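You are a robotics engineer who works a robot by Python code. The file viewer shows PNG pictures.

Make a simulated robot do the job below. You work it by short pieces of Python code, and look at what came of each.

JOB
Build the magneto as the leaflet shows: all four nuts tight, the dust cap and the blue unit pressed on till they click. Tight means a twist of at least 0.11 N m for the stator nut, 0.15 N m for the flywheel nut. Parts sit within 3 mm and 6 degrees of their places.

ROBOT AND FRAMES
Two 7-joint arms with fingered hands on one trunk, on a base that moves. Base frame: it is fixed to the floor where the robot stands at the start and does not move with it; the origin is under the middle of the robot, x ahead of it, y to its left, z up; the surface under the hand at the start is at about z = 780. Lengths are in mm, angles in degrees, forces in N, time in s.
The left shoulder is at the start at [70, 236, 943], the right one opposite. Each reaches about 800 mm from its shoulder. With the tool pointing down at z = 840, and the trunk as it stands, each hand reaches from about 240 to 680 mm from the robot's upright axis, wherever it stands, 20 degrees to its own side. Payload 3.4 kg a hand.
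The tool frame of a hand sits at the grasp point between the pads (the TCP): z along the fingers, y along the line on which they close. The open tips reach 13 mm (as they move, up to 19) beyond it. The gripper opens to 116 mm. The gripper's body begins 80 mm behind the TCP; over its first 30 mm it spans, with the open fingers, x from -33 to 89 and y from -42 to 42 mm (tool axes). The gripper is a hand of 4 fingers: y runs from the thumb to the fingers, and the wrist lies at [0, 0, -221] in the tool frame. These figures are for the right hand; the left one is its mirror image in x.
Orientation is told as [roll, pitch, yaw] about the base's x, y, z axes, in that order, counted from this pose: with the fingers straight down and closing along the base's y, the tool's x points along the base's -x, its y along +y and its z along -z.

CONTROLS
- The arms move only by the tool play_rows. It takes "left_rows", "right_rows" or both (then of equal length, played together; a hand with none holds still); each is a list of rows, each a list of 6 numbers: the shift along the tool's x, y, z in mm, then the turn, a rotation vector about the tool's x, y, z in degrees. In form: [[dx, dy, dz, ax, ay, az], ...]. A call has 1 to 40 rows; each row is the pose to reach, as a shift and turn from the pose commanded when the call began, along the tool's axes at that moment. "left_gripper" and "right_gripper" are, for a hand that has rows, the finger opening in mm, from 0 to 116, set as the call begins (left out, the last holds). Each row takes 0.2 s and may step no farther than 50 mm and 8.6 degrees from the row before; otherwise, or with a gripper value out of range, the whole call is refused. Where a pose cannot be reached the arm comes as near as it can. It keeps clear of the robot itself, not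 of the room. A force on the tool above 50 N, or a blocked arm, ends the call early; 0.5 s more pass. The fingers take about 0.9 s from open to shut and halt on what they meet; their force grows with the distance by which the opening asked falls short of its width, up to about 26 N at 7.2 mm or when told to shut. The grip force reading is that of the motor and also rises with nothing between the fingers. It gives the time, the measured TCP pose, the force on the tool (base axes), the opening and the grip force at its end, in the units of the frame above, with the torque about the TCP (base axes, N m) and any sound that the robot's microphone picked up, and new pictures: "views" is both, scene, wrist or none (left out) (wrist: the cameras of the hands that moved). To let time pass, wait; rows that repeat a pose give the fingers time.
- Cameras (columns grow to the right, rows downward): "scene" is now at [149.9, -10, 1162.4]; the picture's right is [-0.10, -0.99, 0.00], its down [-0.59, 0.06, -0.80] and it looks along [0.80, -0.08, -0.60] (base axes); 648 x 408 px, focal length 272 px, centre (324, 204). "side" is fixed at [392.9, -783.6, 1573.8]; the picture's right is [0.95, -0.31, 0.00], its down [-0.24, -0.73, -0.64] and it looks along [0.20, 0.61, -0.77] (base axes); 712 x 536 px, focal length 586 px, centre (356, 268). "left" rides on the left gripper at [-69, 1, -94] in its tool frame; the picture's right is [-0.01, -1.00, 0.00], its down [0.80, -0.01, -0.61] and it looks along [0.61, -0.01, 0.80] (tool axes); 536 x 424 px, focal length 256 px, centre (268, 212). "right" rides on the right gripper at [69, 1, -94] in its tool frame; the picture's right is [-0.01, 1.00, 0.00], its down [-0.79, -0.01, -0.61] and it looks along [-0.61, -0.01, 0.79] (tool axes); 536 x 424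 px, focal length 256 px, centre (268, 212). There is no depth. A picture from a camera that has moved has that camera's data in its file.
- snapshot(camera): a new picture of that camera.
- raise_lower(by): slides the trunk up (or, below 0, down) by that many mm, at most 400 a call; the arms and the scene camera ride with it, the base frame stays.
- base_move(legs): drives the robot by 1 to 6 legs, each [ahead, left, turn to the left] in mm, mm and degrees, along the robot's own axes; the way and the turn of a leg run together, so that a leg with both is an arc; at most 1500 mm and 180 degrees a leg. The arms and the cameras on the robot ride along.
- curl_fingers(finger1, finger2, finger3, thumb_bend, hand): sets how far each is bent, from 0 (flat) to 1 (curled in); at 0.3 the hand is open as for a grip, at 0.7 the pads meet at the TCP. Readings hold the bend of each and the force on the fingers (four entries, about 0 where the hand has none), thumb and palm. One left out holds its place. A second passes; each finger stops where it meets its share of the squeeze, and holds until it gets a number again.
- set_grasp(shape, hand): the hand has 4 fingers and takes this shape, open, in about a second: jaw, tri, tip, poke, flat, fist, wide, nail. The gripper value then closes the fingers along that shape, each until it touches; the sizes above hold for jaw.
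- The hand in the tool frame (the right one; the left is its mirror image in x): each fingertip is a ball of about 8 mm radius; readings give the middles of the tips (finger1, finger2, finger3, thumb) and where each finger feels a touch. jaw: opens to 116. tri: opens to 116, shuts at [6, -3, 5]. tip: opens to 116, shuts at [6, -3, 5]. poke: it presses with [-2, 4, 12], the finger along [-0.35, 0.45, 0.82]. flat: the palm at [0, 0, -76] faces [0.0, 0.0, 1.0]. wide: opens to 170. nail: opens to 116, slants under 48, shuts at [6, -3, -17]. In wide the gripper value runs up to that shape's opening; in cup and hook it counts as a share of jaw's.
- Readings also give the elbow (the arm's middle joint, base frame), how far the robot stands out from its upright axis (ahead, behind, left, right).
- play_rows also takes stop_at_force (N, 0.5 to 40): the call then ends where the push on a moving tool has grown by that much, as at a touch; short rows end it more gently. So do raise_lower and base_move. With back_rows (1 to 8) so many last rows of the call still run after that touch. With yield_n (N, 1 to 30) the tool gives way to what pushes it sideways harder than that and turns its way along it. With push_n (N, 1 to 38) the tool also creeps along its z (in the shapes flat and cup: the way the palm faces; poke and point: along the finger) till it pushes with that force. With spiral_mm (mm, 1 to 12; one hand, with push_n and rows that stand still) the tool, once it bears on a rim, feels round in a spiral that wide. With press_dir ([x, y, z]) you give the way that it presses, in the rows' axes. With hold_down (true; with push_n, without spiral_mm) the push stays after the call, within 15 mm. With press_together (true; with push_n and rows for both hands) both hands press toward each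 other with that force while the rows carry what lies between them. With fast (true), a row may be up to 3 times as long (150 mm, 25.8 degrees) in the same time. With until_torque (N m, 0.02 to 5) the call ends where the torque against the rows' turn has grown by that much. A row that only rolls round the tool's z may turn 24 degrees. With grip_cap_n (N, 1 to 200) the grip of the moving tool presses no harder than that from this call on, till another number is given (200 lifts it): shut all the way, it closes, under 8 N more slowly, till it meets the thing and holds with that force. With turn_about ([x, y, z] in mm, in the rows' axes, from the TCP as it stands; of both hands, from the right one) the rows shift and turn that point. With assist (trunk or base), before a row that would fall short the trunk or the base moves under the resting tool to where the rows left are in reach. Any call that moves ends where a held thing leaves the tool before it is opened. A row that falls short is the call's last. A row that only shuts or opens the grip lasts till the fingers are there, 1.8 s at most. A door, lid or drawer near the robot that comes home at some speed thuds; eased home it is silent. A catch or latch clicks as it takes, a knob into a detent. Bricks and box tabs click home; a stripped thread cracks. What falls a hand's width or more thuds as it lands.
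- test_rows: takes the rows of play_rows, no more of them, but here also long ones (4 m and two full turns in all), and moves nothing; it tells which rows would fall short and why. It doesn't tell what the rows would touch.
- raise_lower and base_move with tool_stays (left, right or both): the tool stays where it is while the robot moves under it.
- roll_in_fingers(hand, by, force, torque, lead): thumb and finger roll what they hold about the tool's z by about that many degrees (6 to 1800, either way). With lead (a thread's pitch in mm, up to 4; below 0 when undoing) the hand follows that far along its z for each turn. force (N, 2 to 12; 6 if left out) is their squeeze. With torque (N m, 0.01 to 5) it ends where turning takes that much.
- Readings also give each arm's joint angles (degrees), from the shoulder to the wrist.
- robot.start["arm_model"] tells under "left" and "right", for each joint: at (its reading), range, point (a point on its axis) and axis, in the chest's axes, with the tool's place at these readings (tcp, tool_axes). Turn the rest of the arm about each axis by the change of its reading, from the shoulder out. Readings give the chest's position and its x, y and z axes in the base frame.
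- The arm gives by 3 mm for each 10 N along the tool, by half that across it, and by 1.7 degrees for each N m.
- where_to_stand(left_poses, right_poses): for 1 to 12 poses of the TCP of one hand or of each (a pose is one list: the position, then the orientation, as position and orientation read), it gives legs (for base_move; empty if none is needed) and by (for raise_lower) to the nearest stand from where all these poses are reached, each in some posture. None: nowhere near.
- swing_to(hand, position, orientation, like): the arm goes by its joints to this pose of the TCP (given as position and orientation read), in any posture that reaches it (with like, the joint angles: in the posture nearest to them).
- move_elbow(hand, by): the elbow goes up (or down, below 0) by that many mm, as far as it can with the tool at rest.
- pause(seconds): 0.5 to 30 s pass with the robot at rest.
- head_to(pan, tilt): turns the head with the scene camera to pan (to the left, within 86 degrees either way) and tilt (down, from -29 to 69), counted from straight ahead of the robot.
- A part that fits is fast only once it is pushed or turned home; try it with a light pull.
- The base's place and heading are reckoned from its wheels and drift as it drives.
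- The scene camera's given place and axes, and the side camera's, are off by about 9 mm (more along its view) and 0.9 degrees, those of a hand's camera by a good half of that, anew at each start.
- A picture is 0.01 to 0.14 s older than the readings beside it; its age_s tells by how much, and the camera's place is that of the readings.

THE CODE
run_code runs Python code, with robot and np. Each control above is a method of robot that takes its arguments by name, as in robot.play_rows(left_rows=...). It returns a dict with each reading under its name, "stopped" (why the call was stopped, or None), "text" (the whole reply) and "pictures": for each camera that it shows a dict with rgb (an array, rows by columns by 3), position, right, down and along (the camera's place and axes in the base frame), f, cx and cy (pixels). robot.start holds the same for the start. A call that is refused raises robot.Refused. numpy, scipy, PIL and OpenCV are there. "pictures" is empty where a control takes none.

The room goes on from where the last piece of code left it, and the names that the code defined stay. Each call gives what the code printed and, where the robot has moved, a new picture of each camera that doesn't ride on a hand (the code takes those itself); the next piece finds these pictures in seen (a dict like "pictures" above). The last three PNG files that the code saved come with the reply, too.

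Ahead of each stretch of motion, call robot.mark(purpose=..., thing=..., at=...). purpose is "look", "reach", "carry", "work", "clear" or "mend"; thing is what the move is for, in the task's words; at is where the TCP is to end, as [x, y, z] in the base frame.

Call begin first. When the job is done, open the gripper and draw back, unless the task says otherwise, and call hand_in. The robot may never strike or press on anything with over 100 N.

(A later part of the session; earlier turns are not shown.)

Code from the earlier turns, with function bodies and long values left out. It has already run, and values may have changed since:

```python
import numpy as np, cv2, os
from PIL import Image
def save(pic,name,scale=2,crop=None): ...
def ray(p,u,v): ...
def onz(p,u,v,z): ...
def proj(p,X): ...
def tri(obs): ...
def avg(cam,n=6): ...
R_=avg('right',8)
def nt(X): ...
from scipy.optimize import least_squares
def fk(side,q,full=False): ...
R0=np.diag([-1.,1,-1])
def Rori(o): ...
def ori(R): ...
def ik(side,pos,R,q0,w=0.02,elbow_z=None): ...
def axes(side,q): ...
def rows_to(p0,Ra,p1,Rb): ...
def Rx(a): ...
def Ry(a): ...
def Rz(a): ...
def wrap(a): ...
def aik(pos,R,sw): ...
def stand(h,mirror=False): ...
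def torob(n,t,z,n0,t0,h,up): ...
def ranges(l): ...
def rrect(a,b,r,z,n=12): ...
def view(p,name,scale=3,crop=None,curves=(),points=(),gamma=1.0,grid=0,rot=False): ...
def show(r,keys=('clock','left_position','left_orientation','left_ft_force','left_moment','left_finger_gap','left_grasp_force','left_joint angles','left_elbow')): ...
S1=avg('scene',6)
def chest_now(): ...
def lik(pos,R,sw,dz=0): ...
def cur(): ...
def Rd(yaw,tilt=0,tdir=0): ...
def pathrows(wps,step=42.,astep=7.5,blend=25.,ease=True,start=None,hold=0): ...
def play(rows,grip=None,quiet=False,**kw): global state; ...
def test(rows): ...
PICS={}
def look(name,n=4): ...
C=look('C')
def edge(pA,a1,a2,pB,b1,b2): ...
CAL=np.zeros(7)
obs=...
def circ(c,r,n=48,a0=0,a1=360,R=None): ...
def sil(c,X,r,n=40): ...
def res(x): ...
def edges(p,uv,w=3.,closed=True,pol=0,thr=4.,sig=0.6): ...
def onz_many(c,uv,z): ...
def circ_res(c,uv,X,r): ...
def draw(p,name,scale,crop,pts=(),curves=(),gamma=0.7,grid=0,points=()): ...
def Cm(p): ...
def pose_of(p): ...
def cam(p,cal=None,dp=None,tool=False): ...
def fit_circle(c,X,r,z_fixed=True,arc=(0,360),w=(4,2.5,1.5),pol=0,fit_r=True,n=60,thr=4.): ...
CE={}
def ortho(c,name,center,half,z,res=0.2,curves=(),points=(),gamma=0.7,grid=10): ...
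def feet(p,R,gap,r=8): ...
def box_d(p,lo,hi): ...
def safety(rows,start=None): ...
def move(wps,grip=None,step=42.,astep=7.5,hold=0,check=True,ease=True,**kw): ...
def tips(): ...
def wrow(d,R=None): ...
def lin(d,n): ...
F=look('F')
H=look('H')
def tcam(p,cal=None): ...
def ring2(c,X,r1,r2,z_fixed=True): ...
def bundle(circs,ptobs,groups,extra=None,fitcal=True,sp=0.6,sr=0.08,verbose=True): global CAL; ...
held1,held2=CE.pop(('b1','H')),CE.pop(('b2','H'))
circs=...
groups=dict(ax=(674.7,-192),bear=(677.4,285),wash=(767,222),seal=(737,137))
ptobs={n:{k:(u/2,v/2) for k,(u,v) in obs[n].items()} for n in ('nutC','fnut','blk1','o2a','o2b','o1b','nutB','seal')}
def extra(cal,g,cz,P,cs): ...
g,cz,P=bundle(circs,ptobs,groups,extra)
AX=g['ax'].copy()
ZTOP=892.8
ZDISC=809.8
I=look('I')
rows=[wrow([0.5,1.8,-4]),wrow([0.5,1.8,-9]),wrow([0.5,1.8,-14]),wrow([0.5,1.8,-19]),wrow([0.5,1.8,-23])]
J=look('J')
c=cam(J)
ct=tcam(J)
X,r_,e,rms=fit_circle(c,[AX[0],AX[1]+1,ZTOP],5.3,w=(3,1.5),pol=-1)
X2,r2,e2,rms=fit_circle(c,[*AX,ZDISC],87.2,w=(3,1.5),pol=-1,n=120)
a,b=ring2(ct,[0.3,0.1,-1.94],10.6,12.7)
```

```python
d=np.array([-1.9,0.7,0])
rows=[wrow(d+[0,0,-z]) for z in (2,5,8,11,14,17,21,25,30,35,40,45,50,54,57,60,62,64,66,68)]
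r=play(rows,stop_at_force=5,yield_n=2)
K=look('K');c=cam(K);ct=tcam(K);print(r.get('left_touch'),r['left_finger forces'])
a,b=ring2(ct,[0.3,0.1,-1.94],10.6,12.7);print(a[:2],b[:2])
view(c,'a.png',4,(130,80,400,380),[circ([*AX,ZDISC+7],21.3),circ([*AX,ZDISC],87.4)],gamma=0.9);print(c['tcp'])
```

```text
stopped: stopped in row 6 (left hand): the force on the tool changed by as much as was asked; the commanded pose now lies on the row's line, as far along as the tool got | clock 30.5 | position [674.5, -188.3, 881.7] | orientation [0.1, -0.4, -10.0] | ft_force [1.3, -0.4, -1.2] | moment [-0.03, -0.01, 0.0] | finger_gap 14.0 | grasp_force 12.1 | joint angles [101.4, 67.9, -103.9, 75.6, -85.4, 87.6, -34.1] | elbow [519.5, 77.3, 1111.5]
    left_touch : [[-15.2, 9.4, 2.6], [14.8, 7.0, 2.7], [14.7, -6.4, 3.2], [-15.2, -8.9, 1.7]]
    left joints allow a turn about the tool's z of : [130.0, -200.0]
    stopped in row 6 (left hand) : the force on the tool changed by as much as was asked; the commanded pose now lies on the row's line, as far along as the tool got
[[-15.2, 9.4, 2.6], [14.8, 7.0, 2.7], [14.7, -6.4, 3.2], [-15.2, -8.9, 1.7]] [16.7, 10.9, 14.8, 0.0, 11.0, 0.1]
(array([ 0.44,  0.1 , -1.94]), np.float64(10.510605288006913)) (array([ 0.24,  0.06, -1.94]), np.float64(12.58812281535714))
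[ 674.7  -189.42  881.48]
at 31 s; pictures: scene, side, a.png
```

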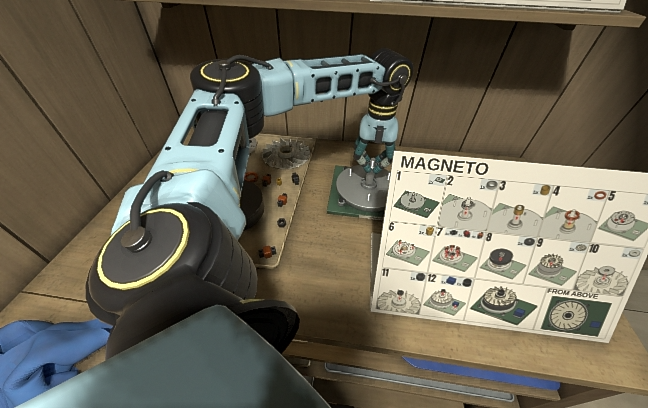

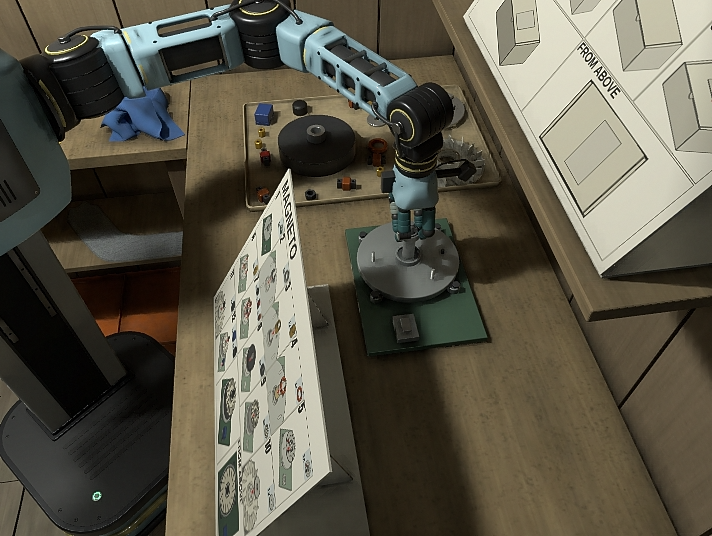

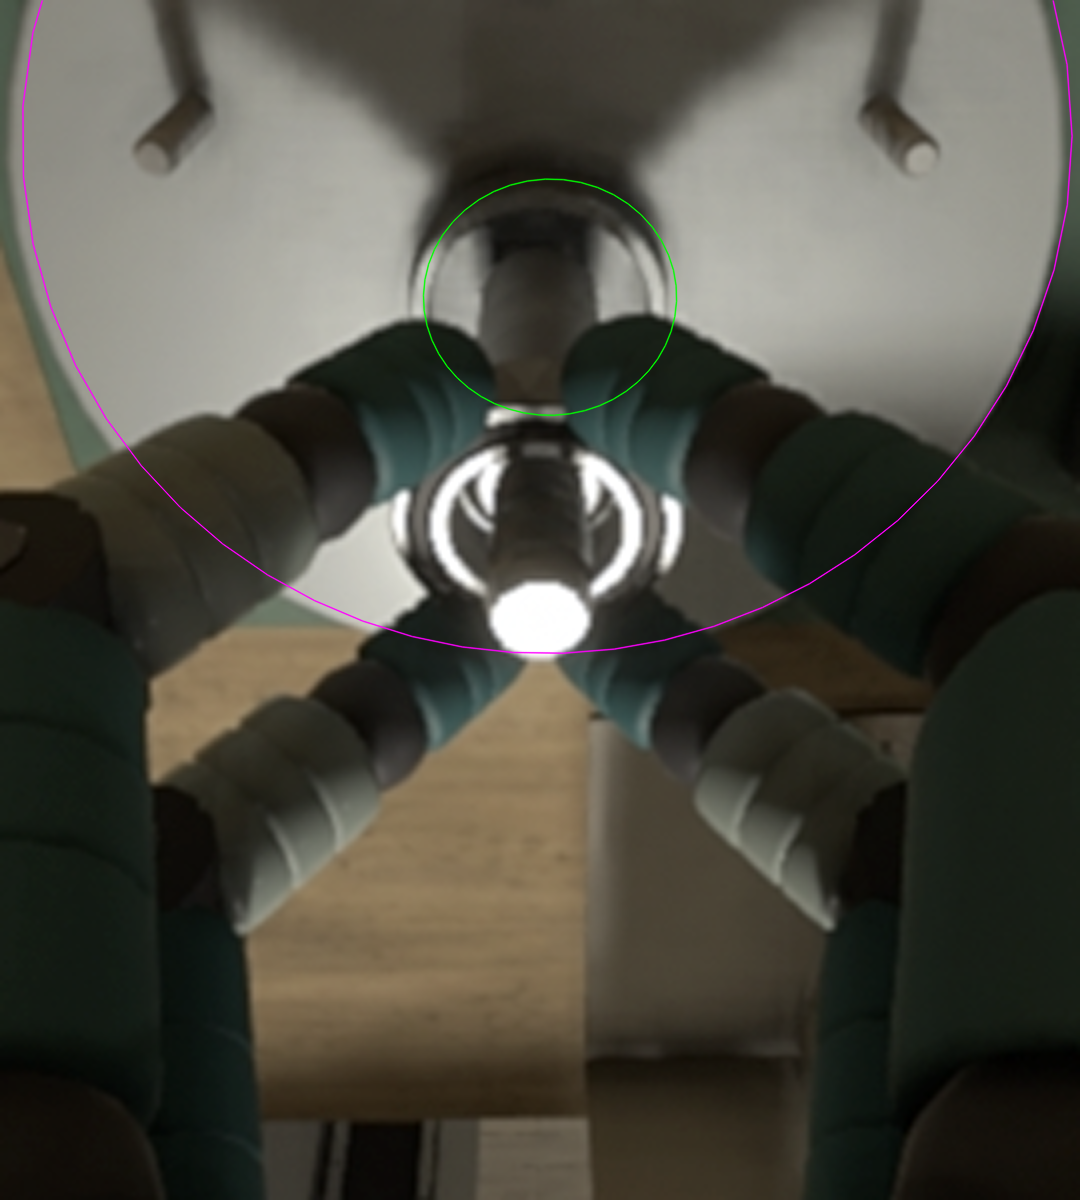

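```python
for k in 'IJK':
    c=cam(PICS[k])
    X2,r2,e2,rms=fit_circle(c,[*AX,ZDISC],87.4,w=(5,3,1.5),pol=0,n=160);print(k,'disc',X2,r2,rms,len(e2));CE['disc',k]=e2
c=cam(K);X0_=onz(c,130+540/4,80+619/4,ZTOP)
X,r_,e,rms=fit_circle(c,X0_,5.3,w=(2,1.5),pol=-1);CE['top','K']=e;print(X,r_,rms)
ptobs['sL']=dict(H=(267.1,85.2),A=(275,31.2),I=(170+45/5,80+109/5),J=(170+11/5,80+180/5),K=(130+152/4,80+156/4))
ptobs['sR']=dict(H=(435.2,83.3),I=(170+855/5,80+113/5),J=(170+917/5,80+181/5),K=(130+920/4,80+157/4))
ptobs['sF']=dict(A=(338.6,110.3),B=(1515/3,882/3),I=(170+458/5,80+668/5))
circs.pop('seal_o');circs.pop('seal_i');groups.pop('seal')
def extra(cal,g,cz,P,cs):
    ct=tcam(H,cal);rm=(cz['b1'][1]+cz['b2'][1])/2
    ff=lambda x:np.r_[circ_res(ct,held1,x[:3],rm-x[3]),circ_res(ct,held2,x[:3],rm+x[3])]
    x=np.array([0.4,0.3,-2.0,1.0])
    for it in range(2):
        r0=ff(x);J=np.stack([(ff(x+np.eye(4)[i]*0.01)-r0)/0.01 for i in range(4)],1);x=x-np.linalg.lstsq(J,r0,rcond=None)[0]
    extra.x=x;m=(P['sL']+P['sR']+P['sF'])/3
    return np.r_[(x[0]-0.3)/0.4,(x[1]-0.1)/0.25,(cz['b1'][0]-cz['b2'][0])/0.05,(cz['b1'][0]-794)/1.0,(m[:2]-g['ax'])/0.1,(P['sL'][2]-m[2])/.1,(P['sR'][2]-m[2])/.1]
g,cz,P=bundle(circs,ptobs,groups,extra,sp=0.8,sr=0.12);print(P,extra.x)
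AX=g['ax'].copy();ZTOP=cz['top'][0];ZDISC=cz['disc'][0]
for k in 'JK':
    c=cam(PICS[k]);print(k,[R0@c['R'].T@(np.r_[AX,z]-c['tcp']) for z in (ZTOP,868)],ori(c['R']))
for n in ('sL','sR','sF'): d=P[n][:2]-AX;print(n,np.linalg.norm(d),np.degrees(np.arctan2(d[1],d[0])))
```

```text
I disc [ 674.71 -190.48  809.8 ] 87.48564774320302 0.3832872464401607 87
J disc [ 674.88 -191.18  809.8 ] 87.63446313210488 0.30470438159081575 74
K disc [ 674.12 -189.98  809.8 ] 88.06451249468367 0.2881529183863887 70
[ 672.46 -189.33  892.8 ] 5.4951729983390605 0.2378830372748026
cal [-0.   -3.75 -4.69  0.31  0.46  0.43 -0.01] +- [0.33 0.81 2.54 0.11 0.08 0.1  0.26] rms 0.36668799978532646
  dp A [ 0.26  0.42 -0.3   0.08  0.02 -0.07]
  dp B [-0.19  0.78 -0.19 -0.09  0.03  0.05]
  dp C [ 0.1   0.1   1.82 -0.09 -0.03 -0.01]
  dp E [-0.14 -0.3   0.06 -0.   -0.01 -0.  ]
  dp F [ 0.22 -0.07  0.46 -0.    0.   -0.  ]
  dp H [-0.41 -0.04  0.49  0.02 -0.05  0.02]
  dp I [ 0.06 -0.47 -0.37  0.04 -0.03  0.01]
  dp J [-0.33  0.34 -0.24 -0.   -0.11 -0.  ]
  dp K [ 0.43 -0.76 -1.18  0.01  0.04 -0.01]
   ax [ 676.48 -190.78] [1.4  0.55]
   bear [677.75 284.27] [0.59 0.55]
   wash [767.5  222.21] [1.28 0.75]
   top [895.69   5.2 ] [2.37 0.04]
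   disc [812.11  86.58] [2.48 0.42]
   b1 [793.95  10.56] [0.99 0.19]
   b2 [793.99  12.79] [0.99 0.23]
   washer [789.06  23.61] [2.12 0.12]
{'nutC': array([714.81,  54.12, 798.17]), 'fnut': array([564.79,  34.11, 794.53]), 'blk1': array([737.59,  12.71, 800.45]), 'o2a': array([730.42,  84.59, 798.91]), 'o1b': array([736.92, 277.36, 802.52]), 'blk2': array([711.41,   3.67, 803.35]), 'sL': array([ 715.02, -144.18,  835.09]), 'sR': array([ 697.44, -247.36,  835.09]), 'sF': array([ 617.08, -180.66,  835.05])} [ 0.27  0.1  -2.14  1.02]
J [array([0.42, 0.56, 5.58]), array([  0.29,   0.5 , -22.11])] [ 0.13 -0.27 -9.86]
K [array([ 1.53, -0.33, 15.38]), array([  1.37,  -0.39, -12.31])] [ 0.12 -0.33 -9.87]
sL 60.47740792490604 50.4091568532442
sR 60.341289944853585 -69.67278644529543
sF 60.25501193037999 170.33385948587318
at 31 s; pictures: none, as the robot has not moved
```

```python
r=play([[0,0,0,0,0,0]]*3,push_n=6,spiral_mm=3)
K2=look('K2');c=cam(K2);ct=tcam(K2);print(r.get('left_touch'),r['left_finger forces'])
view(c,'a.png',3,(130,80,400,424),[circ([*AX,ZDISC+7],21.3),circ([*AX,ZDISC],86.6)],gamma=0.9);print(c['tcp'])
```

```text
stopped: None | clock 54.7 | position [674.3, -189.8, 834.7] | orientation [0.0, -0.3, -10.0] | ft_force [-1.3, -1.8, 2.7] | moment [-0.01, 0.04, 0.0] | finger_gap 14.0 | grasp_force 11.8 | joint angles [94.1, 67.7, -102.3, 74.7, -86.4, 81.9, -34.6] | elbow [522.5, 75.3, 1094.9]
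    left_mean force : [1.21, -0.37, 2.53]
    left_touch : [[-15.2, 8.1, 2.0], [14.1, 6.5, 3.4], [14.6, -8.7, 4.4], [-16.7, -9.1, 2.2]]
    right_mean force : [-0.04, 0.0, -0.01]
    left joints allow a turn about the tool's z of : [130.0, -200.0]
    the left tool went since the first touch : [0.5, 1.3, -0.1]
[[-15.2, 8.1, 2.0], [14.1, 6.5, 3.4], [14.6, -8.7, 4.4], [-16.7, -9.1, 2.2]] [17.9, 12.7, 18.7, 0.0, 11.9, 0.0]
[ 674.67 -189.36  835.29]
at 55 s; pictures: scene, side, a.png
```

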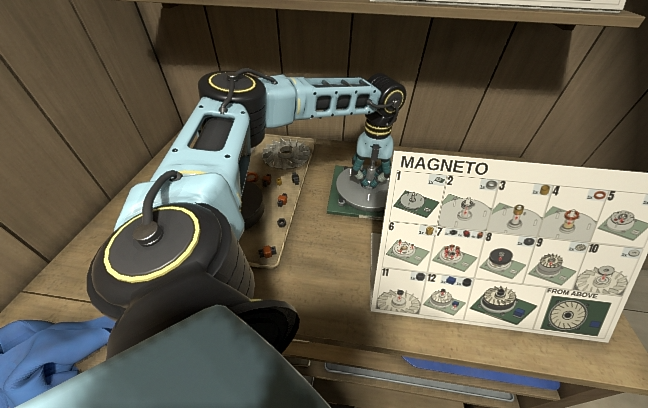

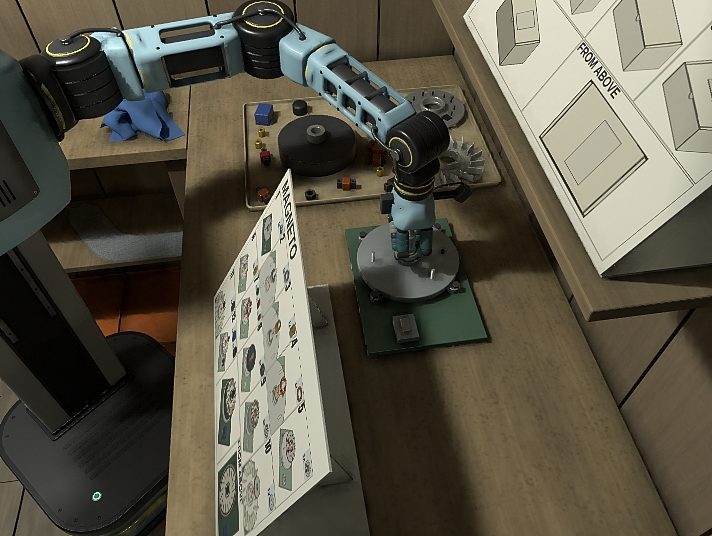

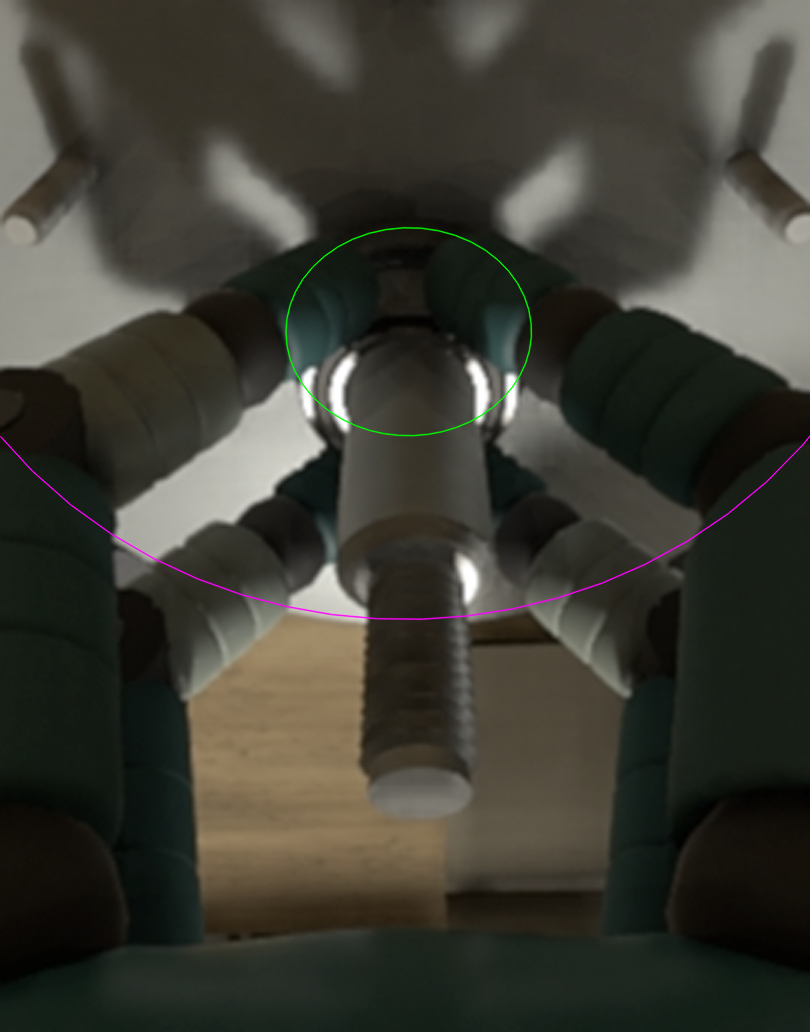

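```python
c=cam(K2);ct=tcam(K2)
u,v=130+420/3,80+793/3
for z in (54,56,58,60,62): 
    X,r_,e,rms=fit_circle(ct,onz(ct,u,v,z),5.2,w=(2,1.5),pol=-1);print(z,X,r_,rms,len(e))
CE['top','K2']=e
ptobs['sL']['K2']=(130+20/3,80+229/3);ptobs['sR']['K2']=(130+801/3,80+229/3)
ims=[]
for k in ('H','I','J'):
    c=cam(PICS[k])
    for z in (818,821,824):
        X,r_,e,rms=fit_circle(c,[*AX,z],18.4,w=(2,1.2),pol=1,n=80);print(k,z,X,r_,rms,len(e))
    u,v=proj(c,[*AX,820])
    ims.append(view(c,None,7,(u-38,v-38,u+38,v+38),[circ([*AX,821],18.4),circ([*AX,821],21.3),circ([*AX,ZDISC],21.3)],gamma=0.8)[:525,:525])
Image.fromarray(np.hstack(ims)).save('a.png')
```

```text
54 [-13.6  -2.   54. ] 5.941991868465582 0.2186736249121675 44
56 [-9.41 -1.89 56.  ] 5.684456942177033 0.20194452291451806 44
58 [-5.21 -1.81 58.  ] 5.400544507709509 0.2020979867336018 44
60 [-1.   -1.72 60.  ] 5.115993717868332 0.20809409222727815 44
62 [ 3.19 -1.64 62.  ] 4.839720108624799 0.19858273877922314 44
H 818 [ 675.33 -191.43  818.  ] 18.742288868604984 0.25296964468025934 61
H 821 [ 676.49 -190.76  821.  ] 18.45100657806475 0.25411118494999335 61
H 824 [ 677.64 -190.09  824.  ] 18.164680333720035 0.2560080159827457 61
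I 818 [ 675.04 -190.39  818.  ] 18.80287572934218 0.2289413836591651 59
I 821 [ 676.17 -190.63  821.  ] 18.498408972238337 0.24721930756803923 59
I 824 [ 677.3  -190.88  824.  ] 18.205880396271244 0.24567246037414583 59
J 818 [ 674.84 -190.37  818.  ] 18.926210797969578 0.29635602149916673 48
J 821 [ 676.12 -190.62  821.  ] 18.607108180898962 0.2873282239813884 48
J 824 [ 677.4  -190.85  824.  ] 18.2958714658468 0.3159400206725751 49
at 55 s; pictures: a.png
```

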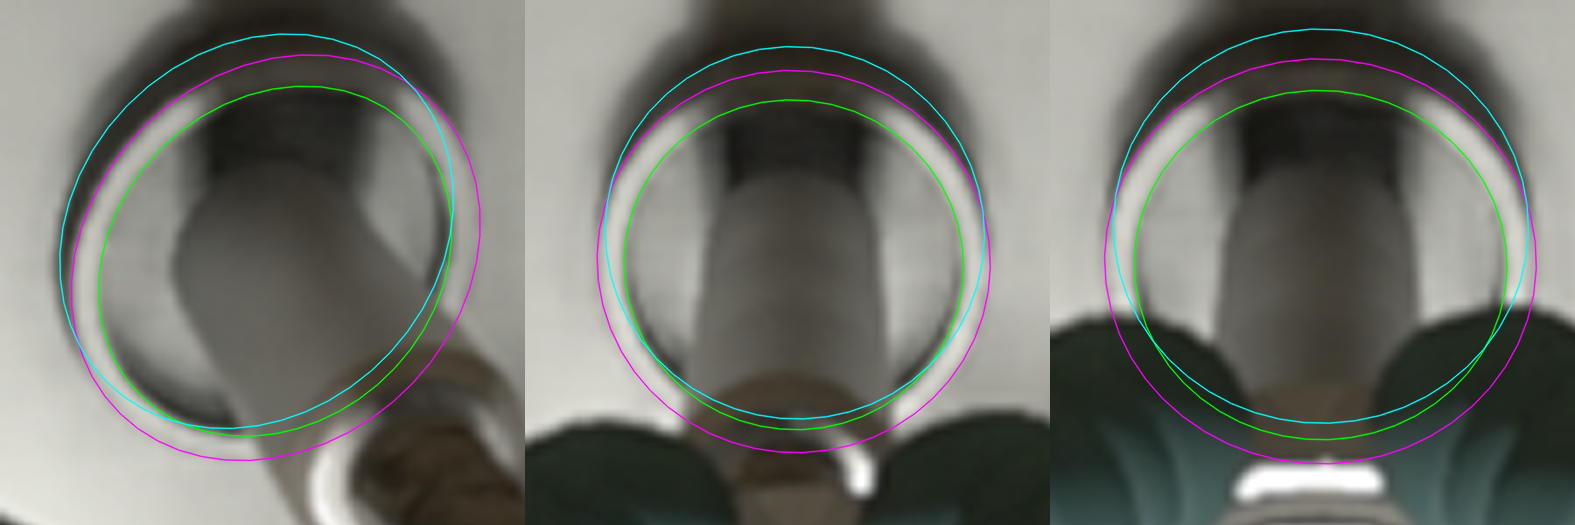

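```python
r=play([wrow([0,0,0.5]),wrow([0,0,1]),wrow([0,0,1])],grip=34)
K3=look('K3');c=cam(K3);print(r['left_finger forces'],tips())
view(c,'a.png',5,(170,110,370,330),[circ([*AX,821.3],21.3),circ([*AX,822],17.6)],gamma=0.6);print(c['tcp'])
```

```text
stopped: None | clock 56.0 | position [676.6, -188.5, 833.7] | orientation [0.1, -0.3, -9.9] | ft_force [0.2, -1.2, 0.5] | moment [0.0, 0.0, -0.03] | finger_gap 33.6 | grasp_force 0.0 | joint angles [94.0, 67.6, -102.4, 74.6, -86.5, 81.9, -34.6] | elbow [521.9, 73.6, 1096.6]
    left joints allow a turn about the tool's z of : [130.0, -200.0]
[0.0, 0.0, 0.1, 0.0, 0.0, 0.0] [[-19.4  24.6   4.4]
 [ 18.9  24.8   4.4]
 [ 18.7 -25.7   5.1]
 [-19.1 -26.2   5.1]]
[ 676.68 -188.31  834.04]
at 56 s; pictures: scene, side, a.png
```

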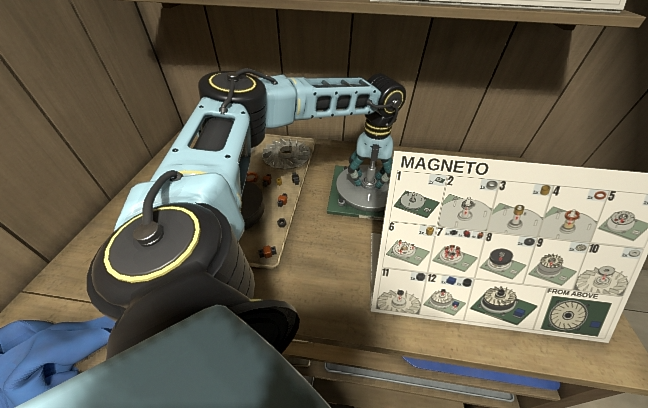

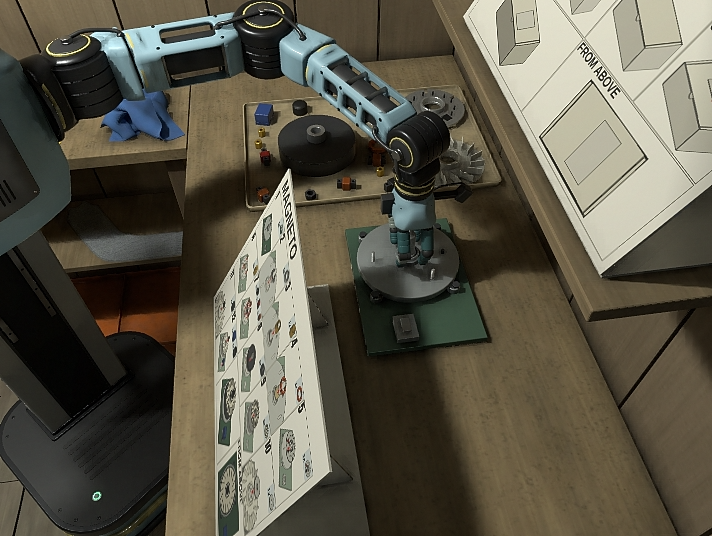

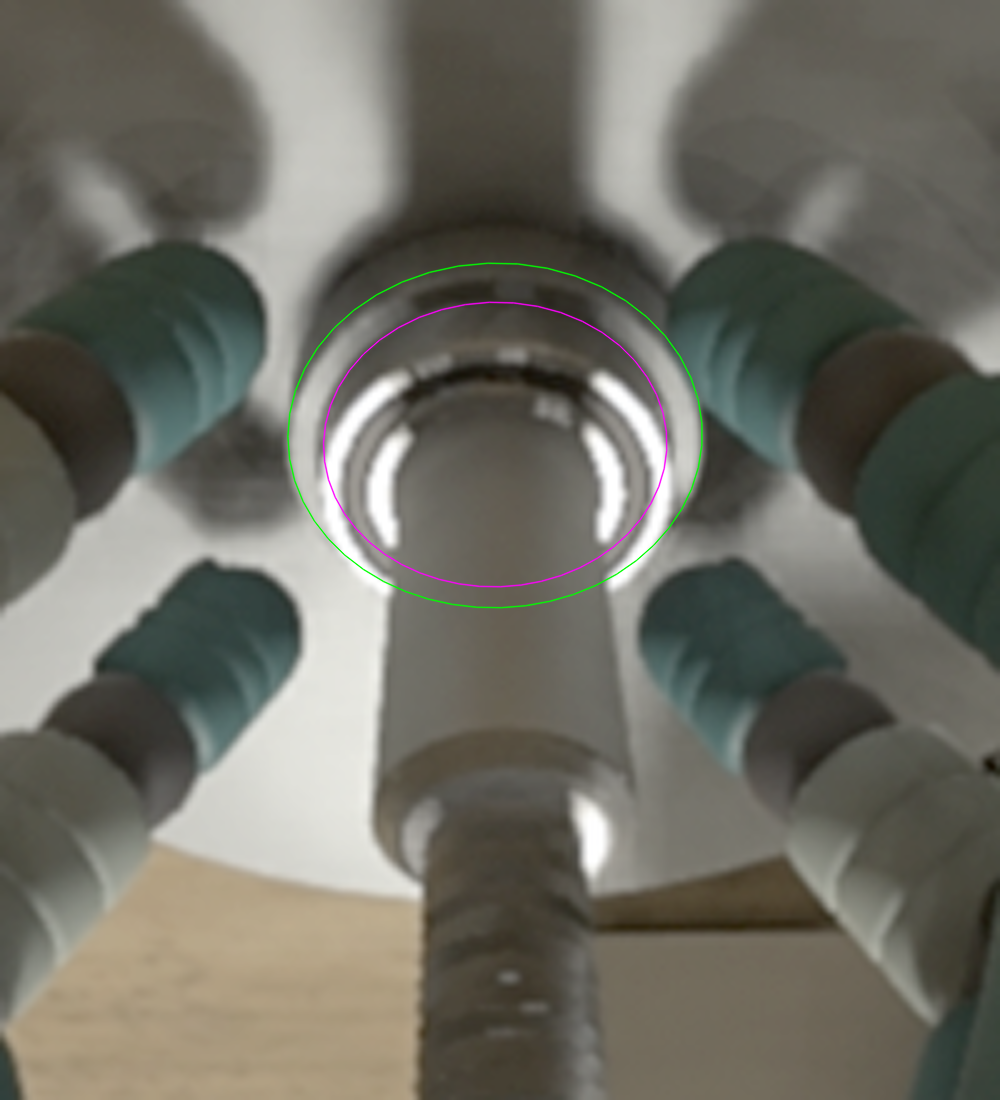

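```python
c=cam(K3)
X,r_,e,rms=fit_circle(c,[*AX,821.3],21.3,w=(2.5,1.2),pol=-1,n=80);print('collar',X,r_,rms,len(e))
ims=[]
for z in (826,829):
    ims.append(view(c,None,8,(220,150,320,240),[circ([*X[:2],z],17.6),circ([*X[:2],z],12.7),circ([*X[:2],z-10],17.6)],gamma=0.6))
Image.fromarray(np.hstack(ims)).save('a.png')
# leaflet steps 2,3,4 rectified from the right hand camera's start picture
def leaf(p,quad,name,W=1400,Hh=500):
    M=cv2.getPerspectiveTransform(np.float32(quad),np.float32([[0,0],[W,0],[W,Hh],[0,Hh]]))
    im=cv2.warpPerspective(p['rgb'],M,(W,Hh),flags=cv2.INTER_CUBIC);im=(255*(im/255.)**0.6).astype(np.uint8);Image.fromarray(im).save(name)
leaf(R_,[(211,246),(-15,220),(30,112),(226,143)],'b.png',1500,900)
view(S1,'c.png',14,(485,180,600,245))
```

```text
collar [ 675.35 -190.6   821.3 ] 21.18756053957811 0.27838061552342025 40
at 56 s; pictures: a.png, b.png, c.png
```

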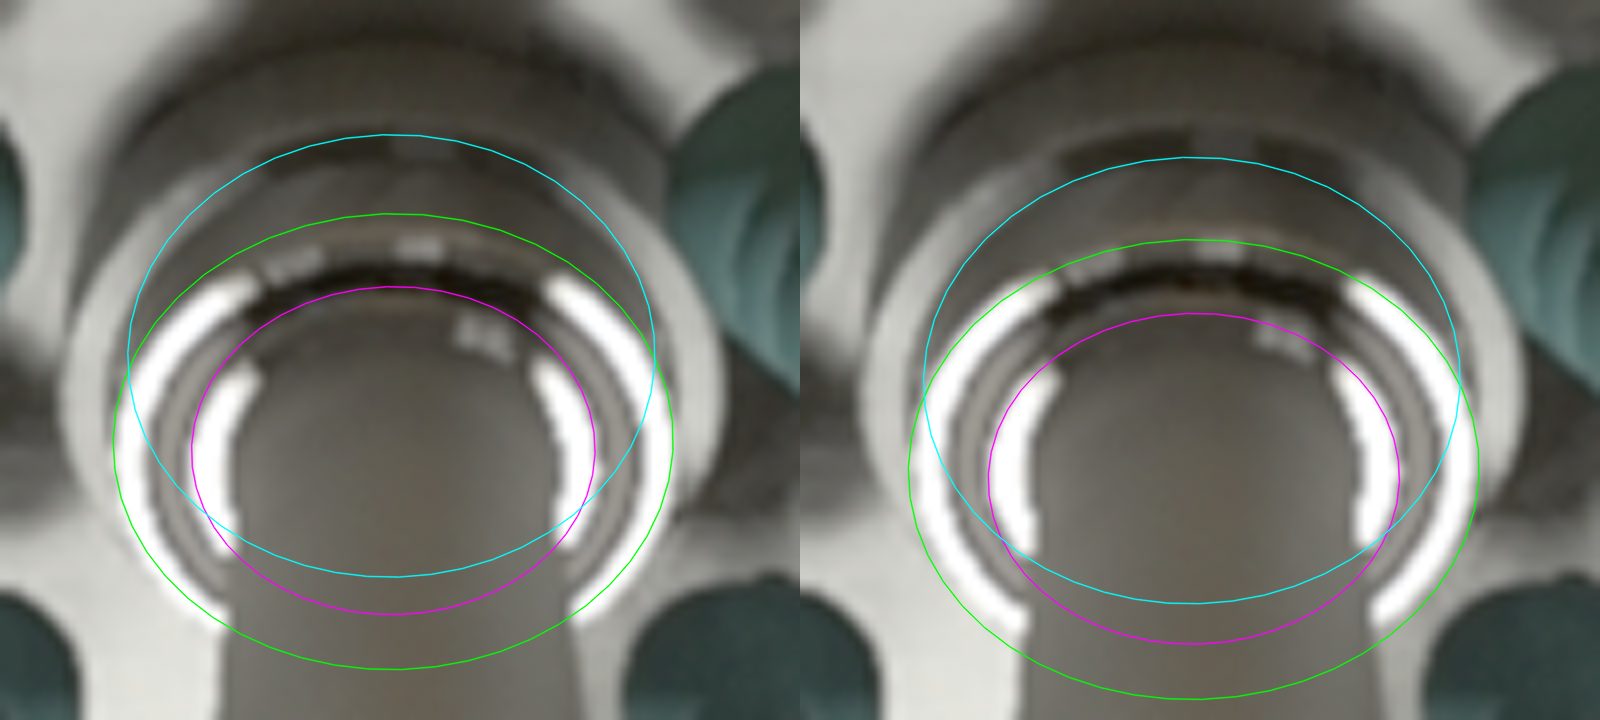

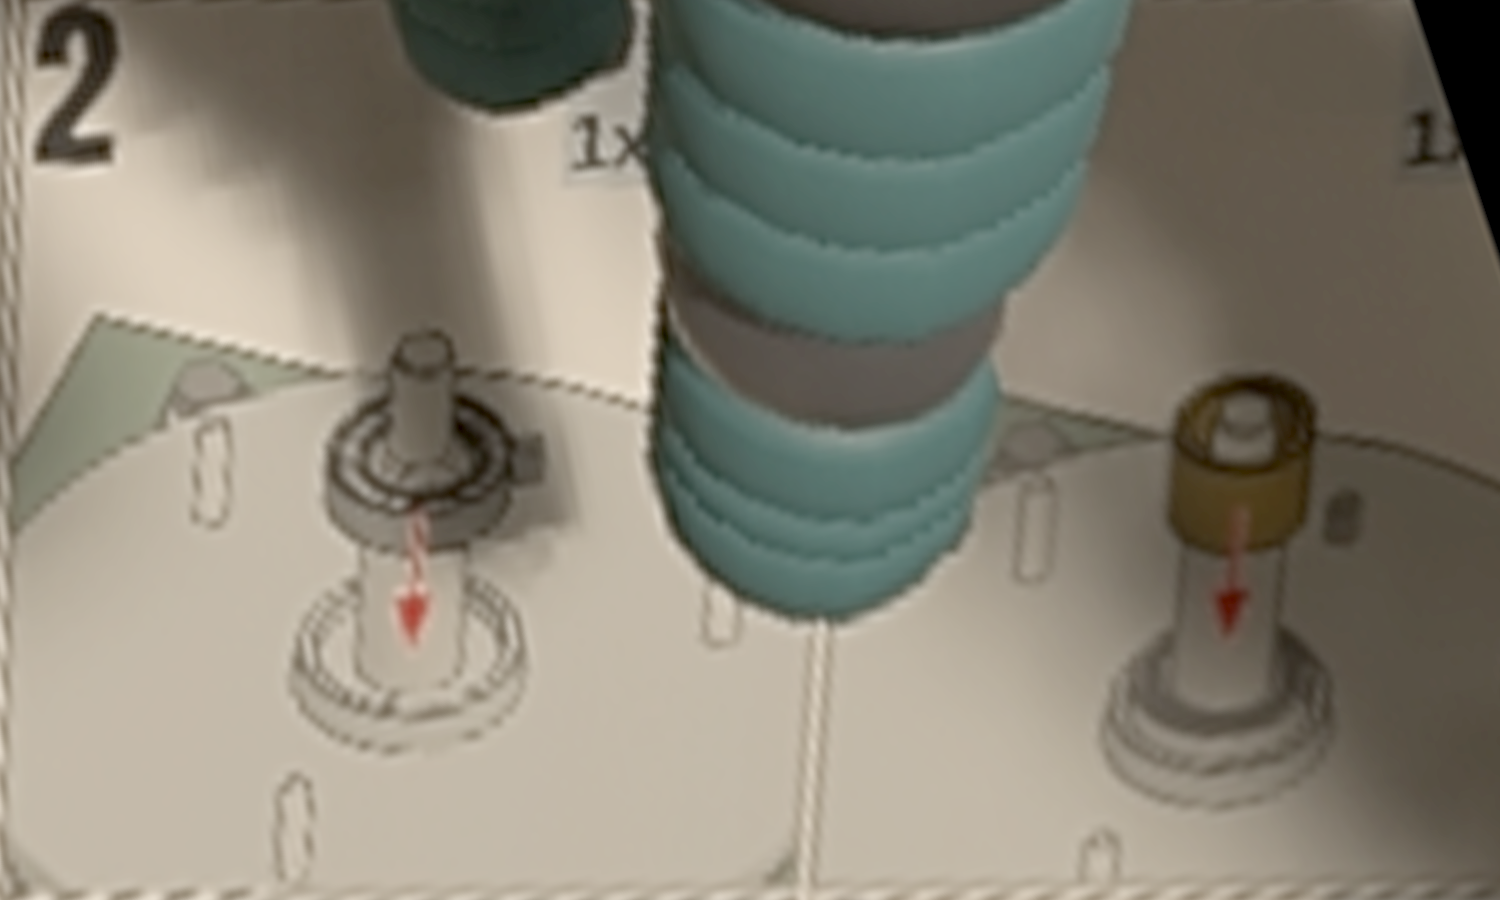

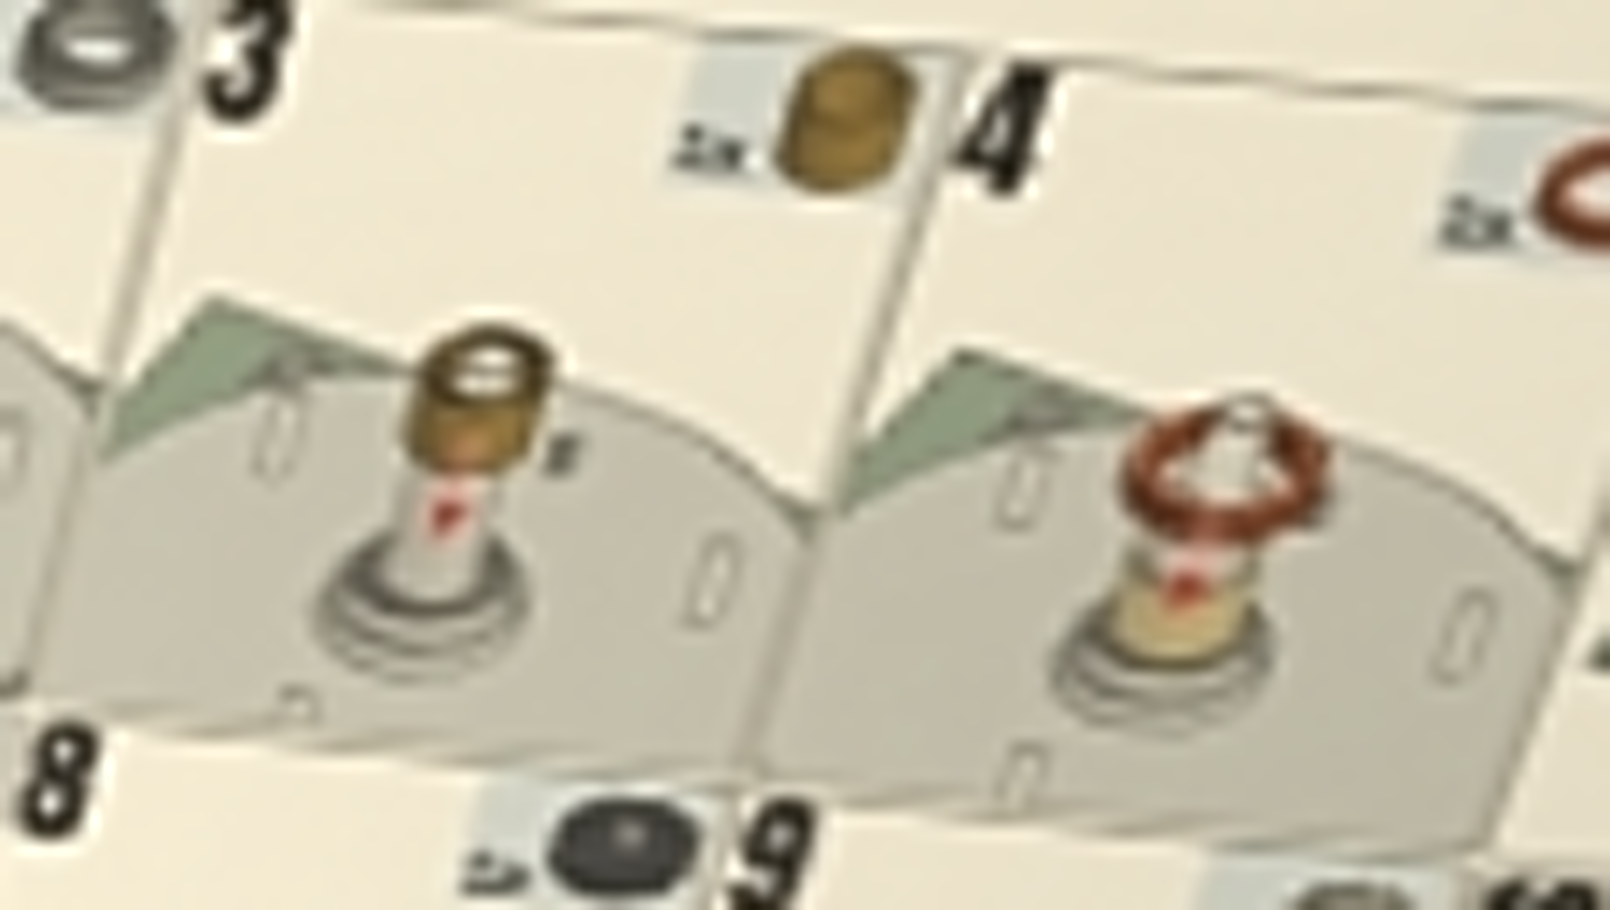

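```python
c=cam(I);print([proj(c,np.r_[AX+9.9*np.array([np.cos(np.radians(-10)),np.sin(np.radians(-10))]),z]) for z in (812,814,816,818)],'seen ~124')
c=cam(C)
u,v=1186/3,140/3
for z in (802,805,808):
    X,r_,e,rms=fit_circle(c,onz(c,u,v,z),13.5,w=(3,1.5),pol=0,n=60);print(z,X,r_,rms,len(e))
X=onz(c,u,v,805)
view(c,'a.png',9,(335,0,445,100),[circ(X,13.5),circ(X,10.7),circ(X-[0,0,21],13.5)],gamma=0.6,grid=10)
view(cam(F),'b.png',2,gamma=0.6)
view(cam(I),'c.png',12,(225,100,300,170),[circ([*AX,812],9.9),circ([*AX,816],9.9)],gamma=0.5,grid=10)
```

```text
[array([261.54, 122.21]), array([261.5 , 123.06]), array([261.47, 123.92]), array([261.43, 124.79])] seen ~124
802 [785.35 288.75 802.  ] 13.795785527493022 0.3597262938542544 45
805 [784.64 289.85 805.  ] 13.512194794521982 0.4043485965339146 46
808 [783.57 290.82 808.  ] 13.065612591650451 0.27116800743435193 40
at 56 s; pictures: a.png, b.png, c.png
```

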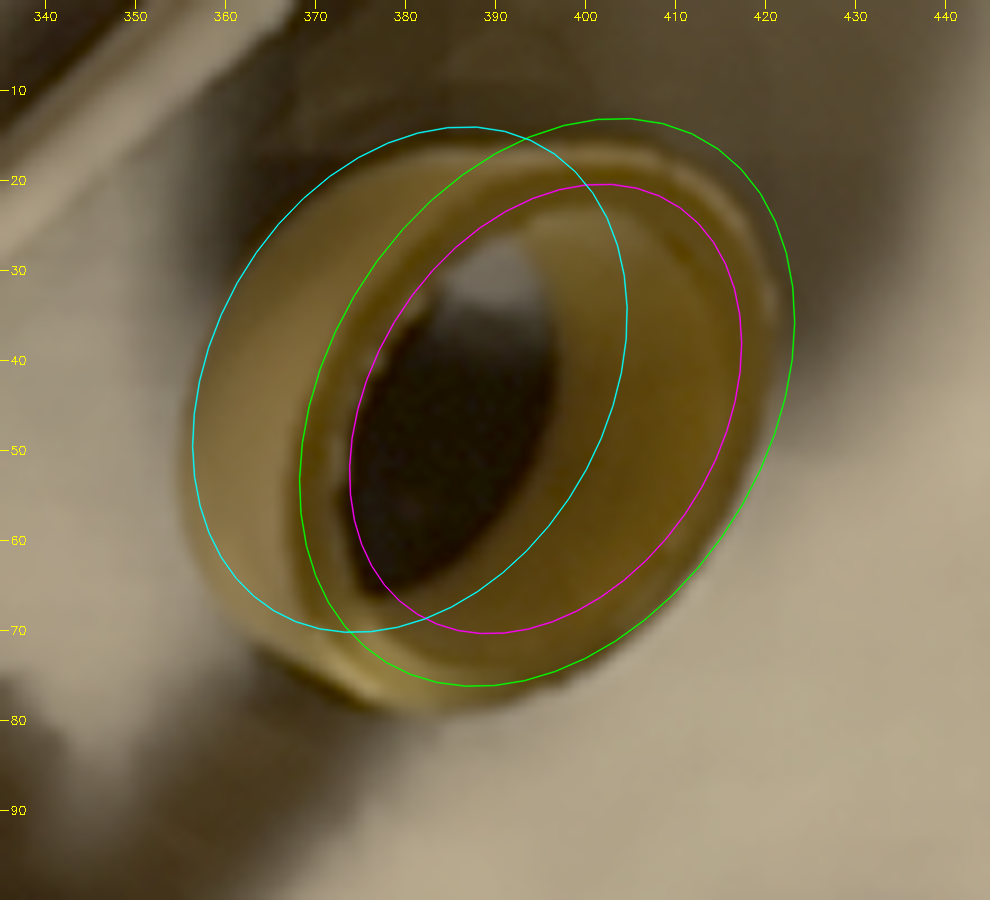

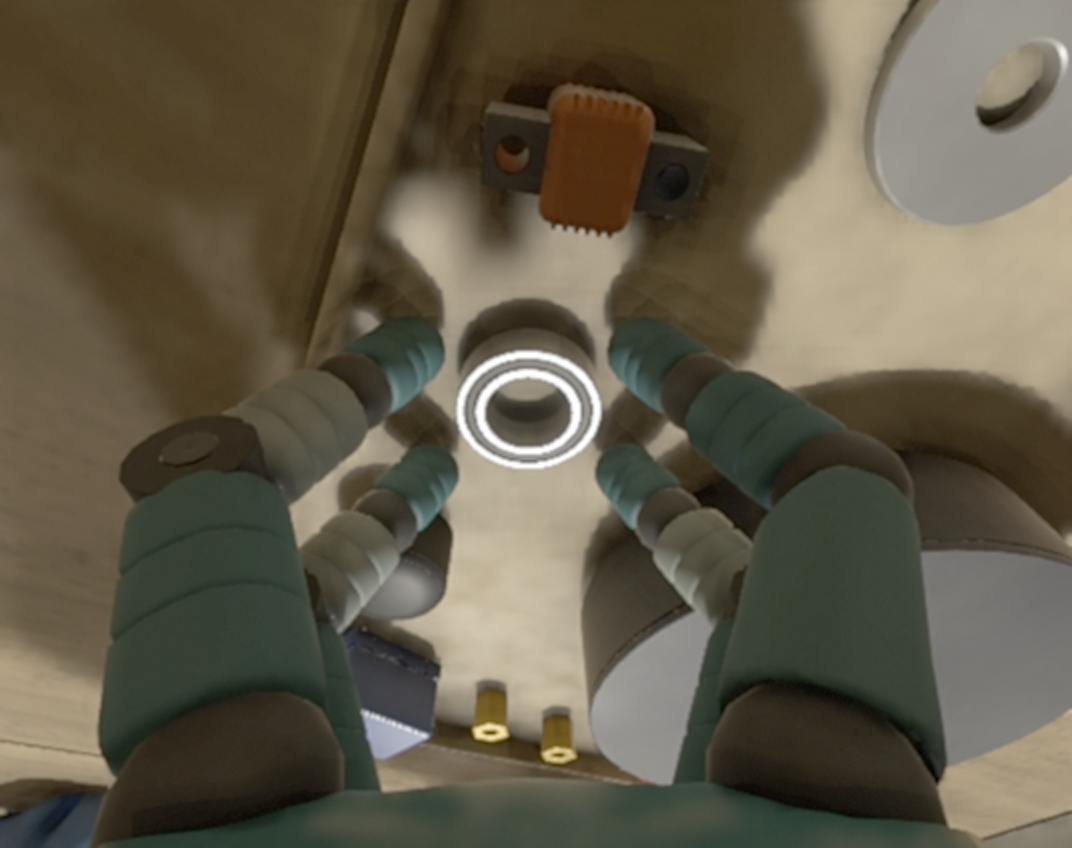

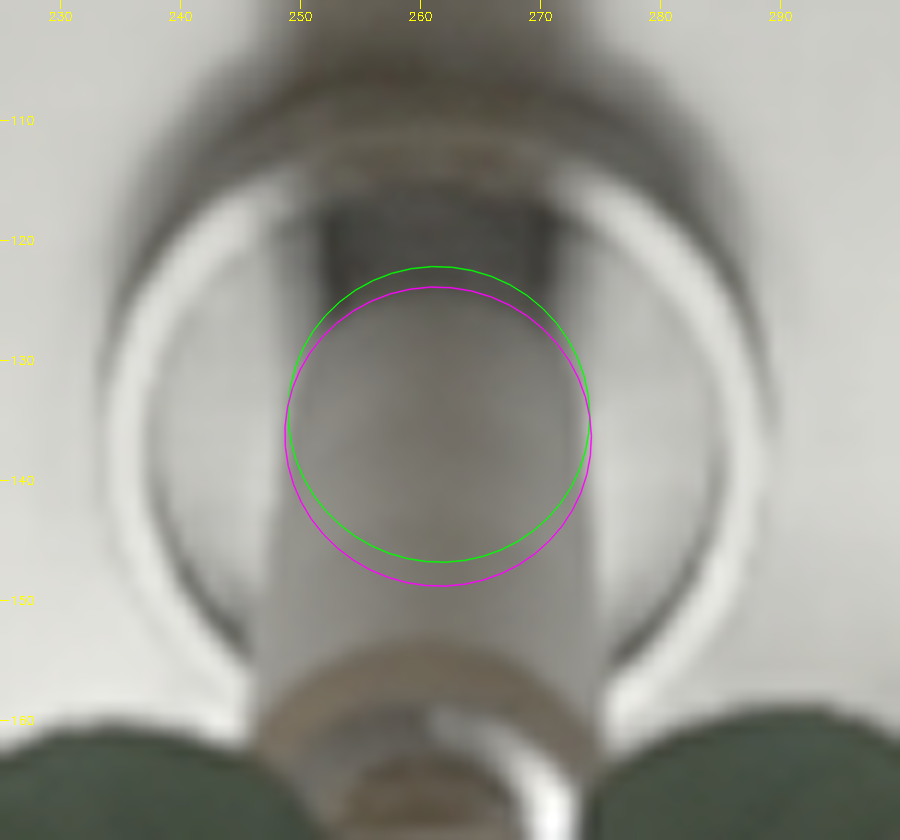

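```python
AX=np.array([676.2,-190.6]);ZTOP=895.4;ZDISC=812.0
robot.mark(purpose='clear',thing='bearing',at=[676,-190,912])
p0,_=cur()
FAR=np.array([19.,0,4.5]);NEAR=np.array([-19.,0,4.5])
def tcp_for(X,R,off): return np.array(X,float)-R@np.array(off,float)
Rs=Rd(27,14,27);sp=np.array([784,290,801.])
r=move([((p0[0],-190,880),Rd(-10)),((p0[0],-190,914),Rd(-10))],grip=38,ease=True)
robot.mark(purpose='reach',thing='spacer',at=tcp_for(sp,Rs,FAR).tolist())
r=move([((690,-120,914),Rd(-3)),((760,150,885),Rd(18,9,18)),(tcp_for(sp+[0,0,32],Rs,FAR),Rs)])
M=look('M');c=cam(M)
X,r_,e,rms=fit_circle(c,[784,290,806],13.3,w=(4,2,1.5),pol=0,n=60);print(X,r_,rms,len(e))
view(c,'a.png',2.5,None,[circ(X,r_),circ(X-[0,0,22],r_)],gamma=0.6)
```

```text
stopped: None | clock 57.4 | position [677.6, -190.1, 912.6] | orientation [0.1, -0.3, -10.0] | ft_force [-0.3, -0.2, 0.2] | moment [-0.02, 0.01, 0.02] | finger_gap 35.8 | grasp_force 0.0 | joint angles [101.2, 67.3, -97.9, 73.8, -86.8, 93.3, -34.8] | elbow [520.5, 73.2, 1117.1]
    left joints allow a turn about the tool's z of : [130.0, -200.0]
stopped: None | clock 60.6 | position [796.7, 298.5, 841.8] | orientation [0.1, -13.4, 26.9] | ft_force [-0.3, 0.0, 1.1] | moment [-0.03, 0.0, 0.01] | finger_gap 35.8 | grasp_force 0.1 | joint angles [103.8, 108.7, -102.0, 49.6, -100.4, 76.1, -62.1] | elbow [445.6, 247.1, 1074.0]
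    left joints allow a turn about the tool's z of : [110.0, -230.0]
[783.04 290.13 806.  ] 11.694969308644637 0.31336039241247576 40
at 61 s; pictures: scene, side, a.png
```

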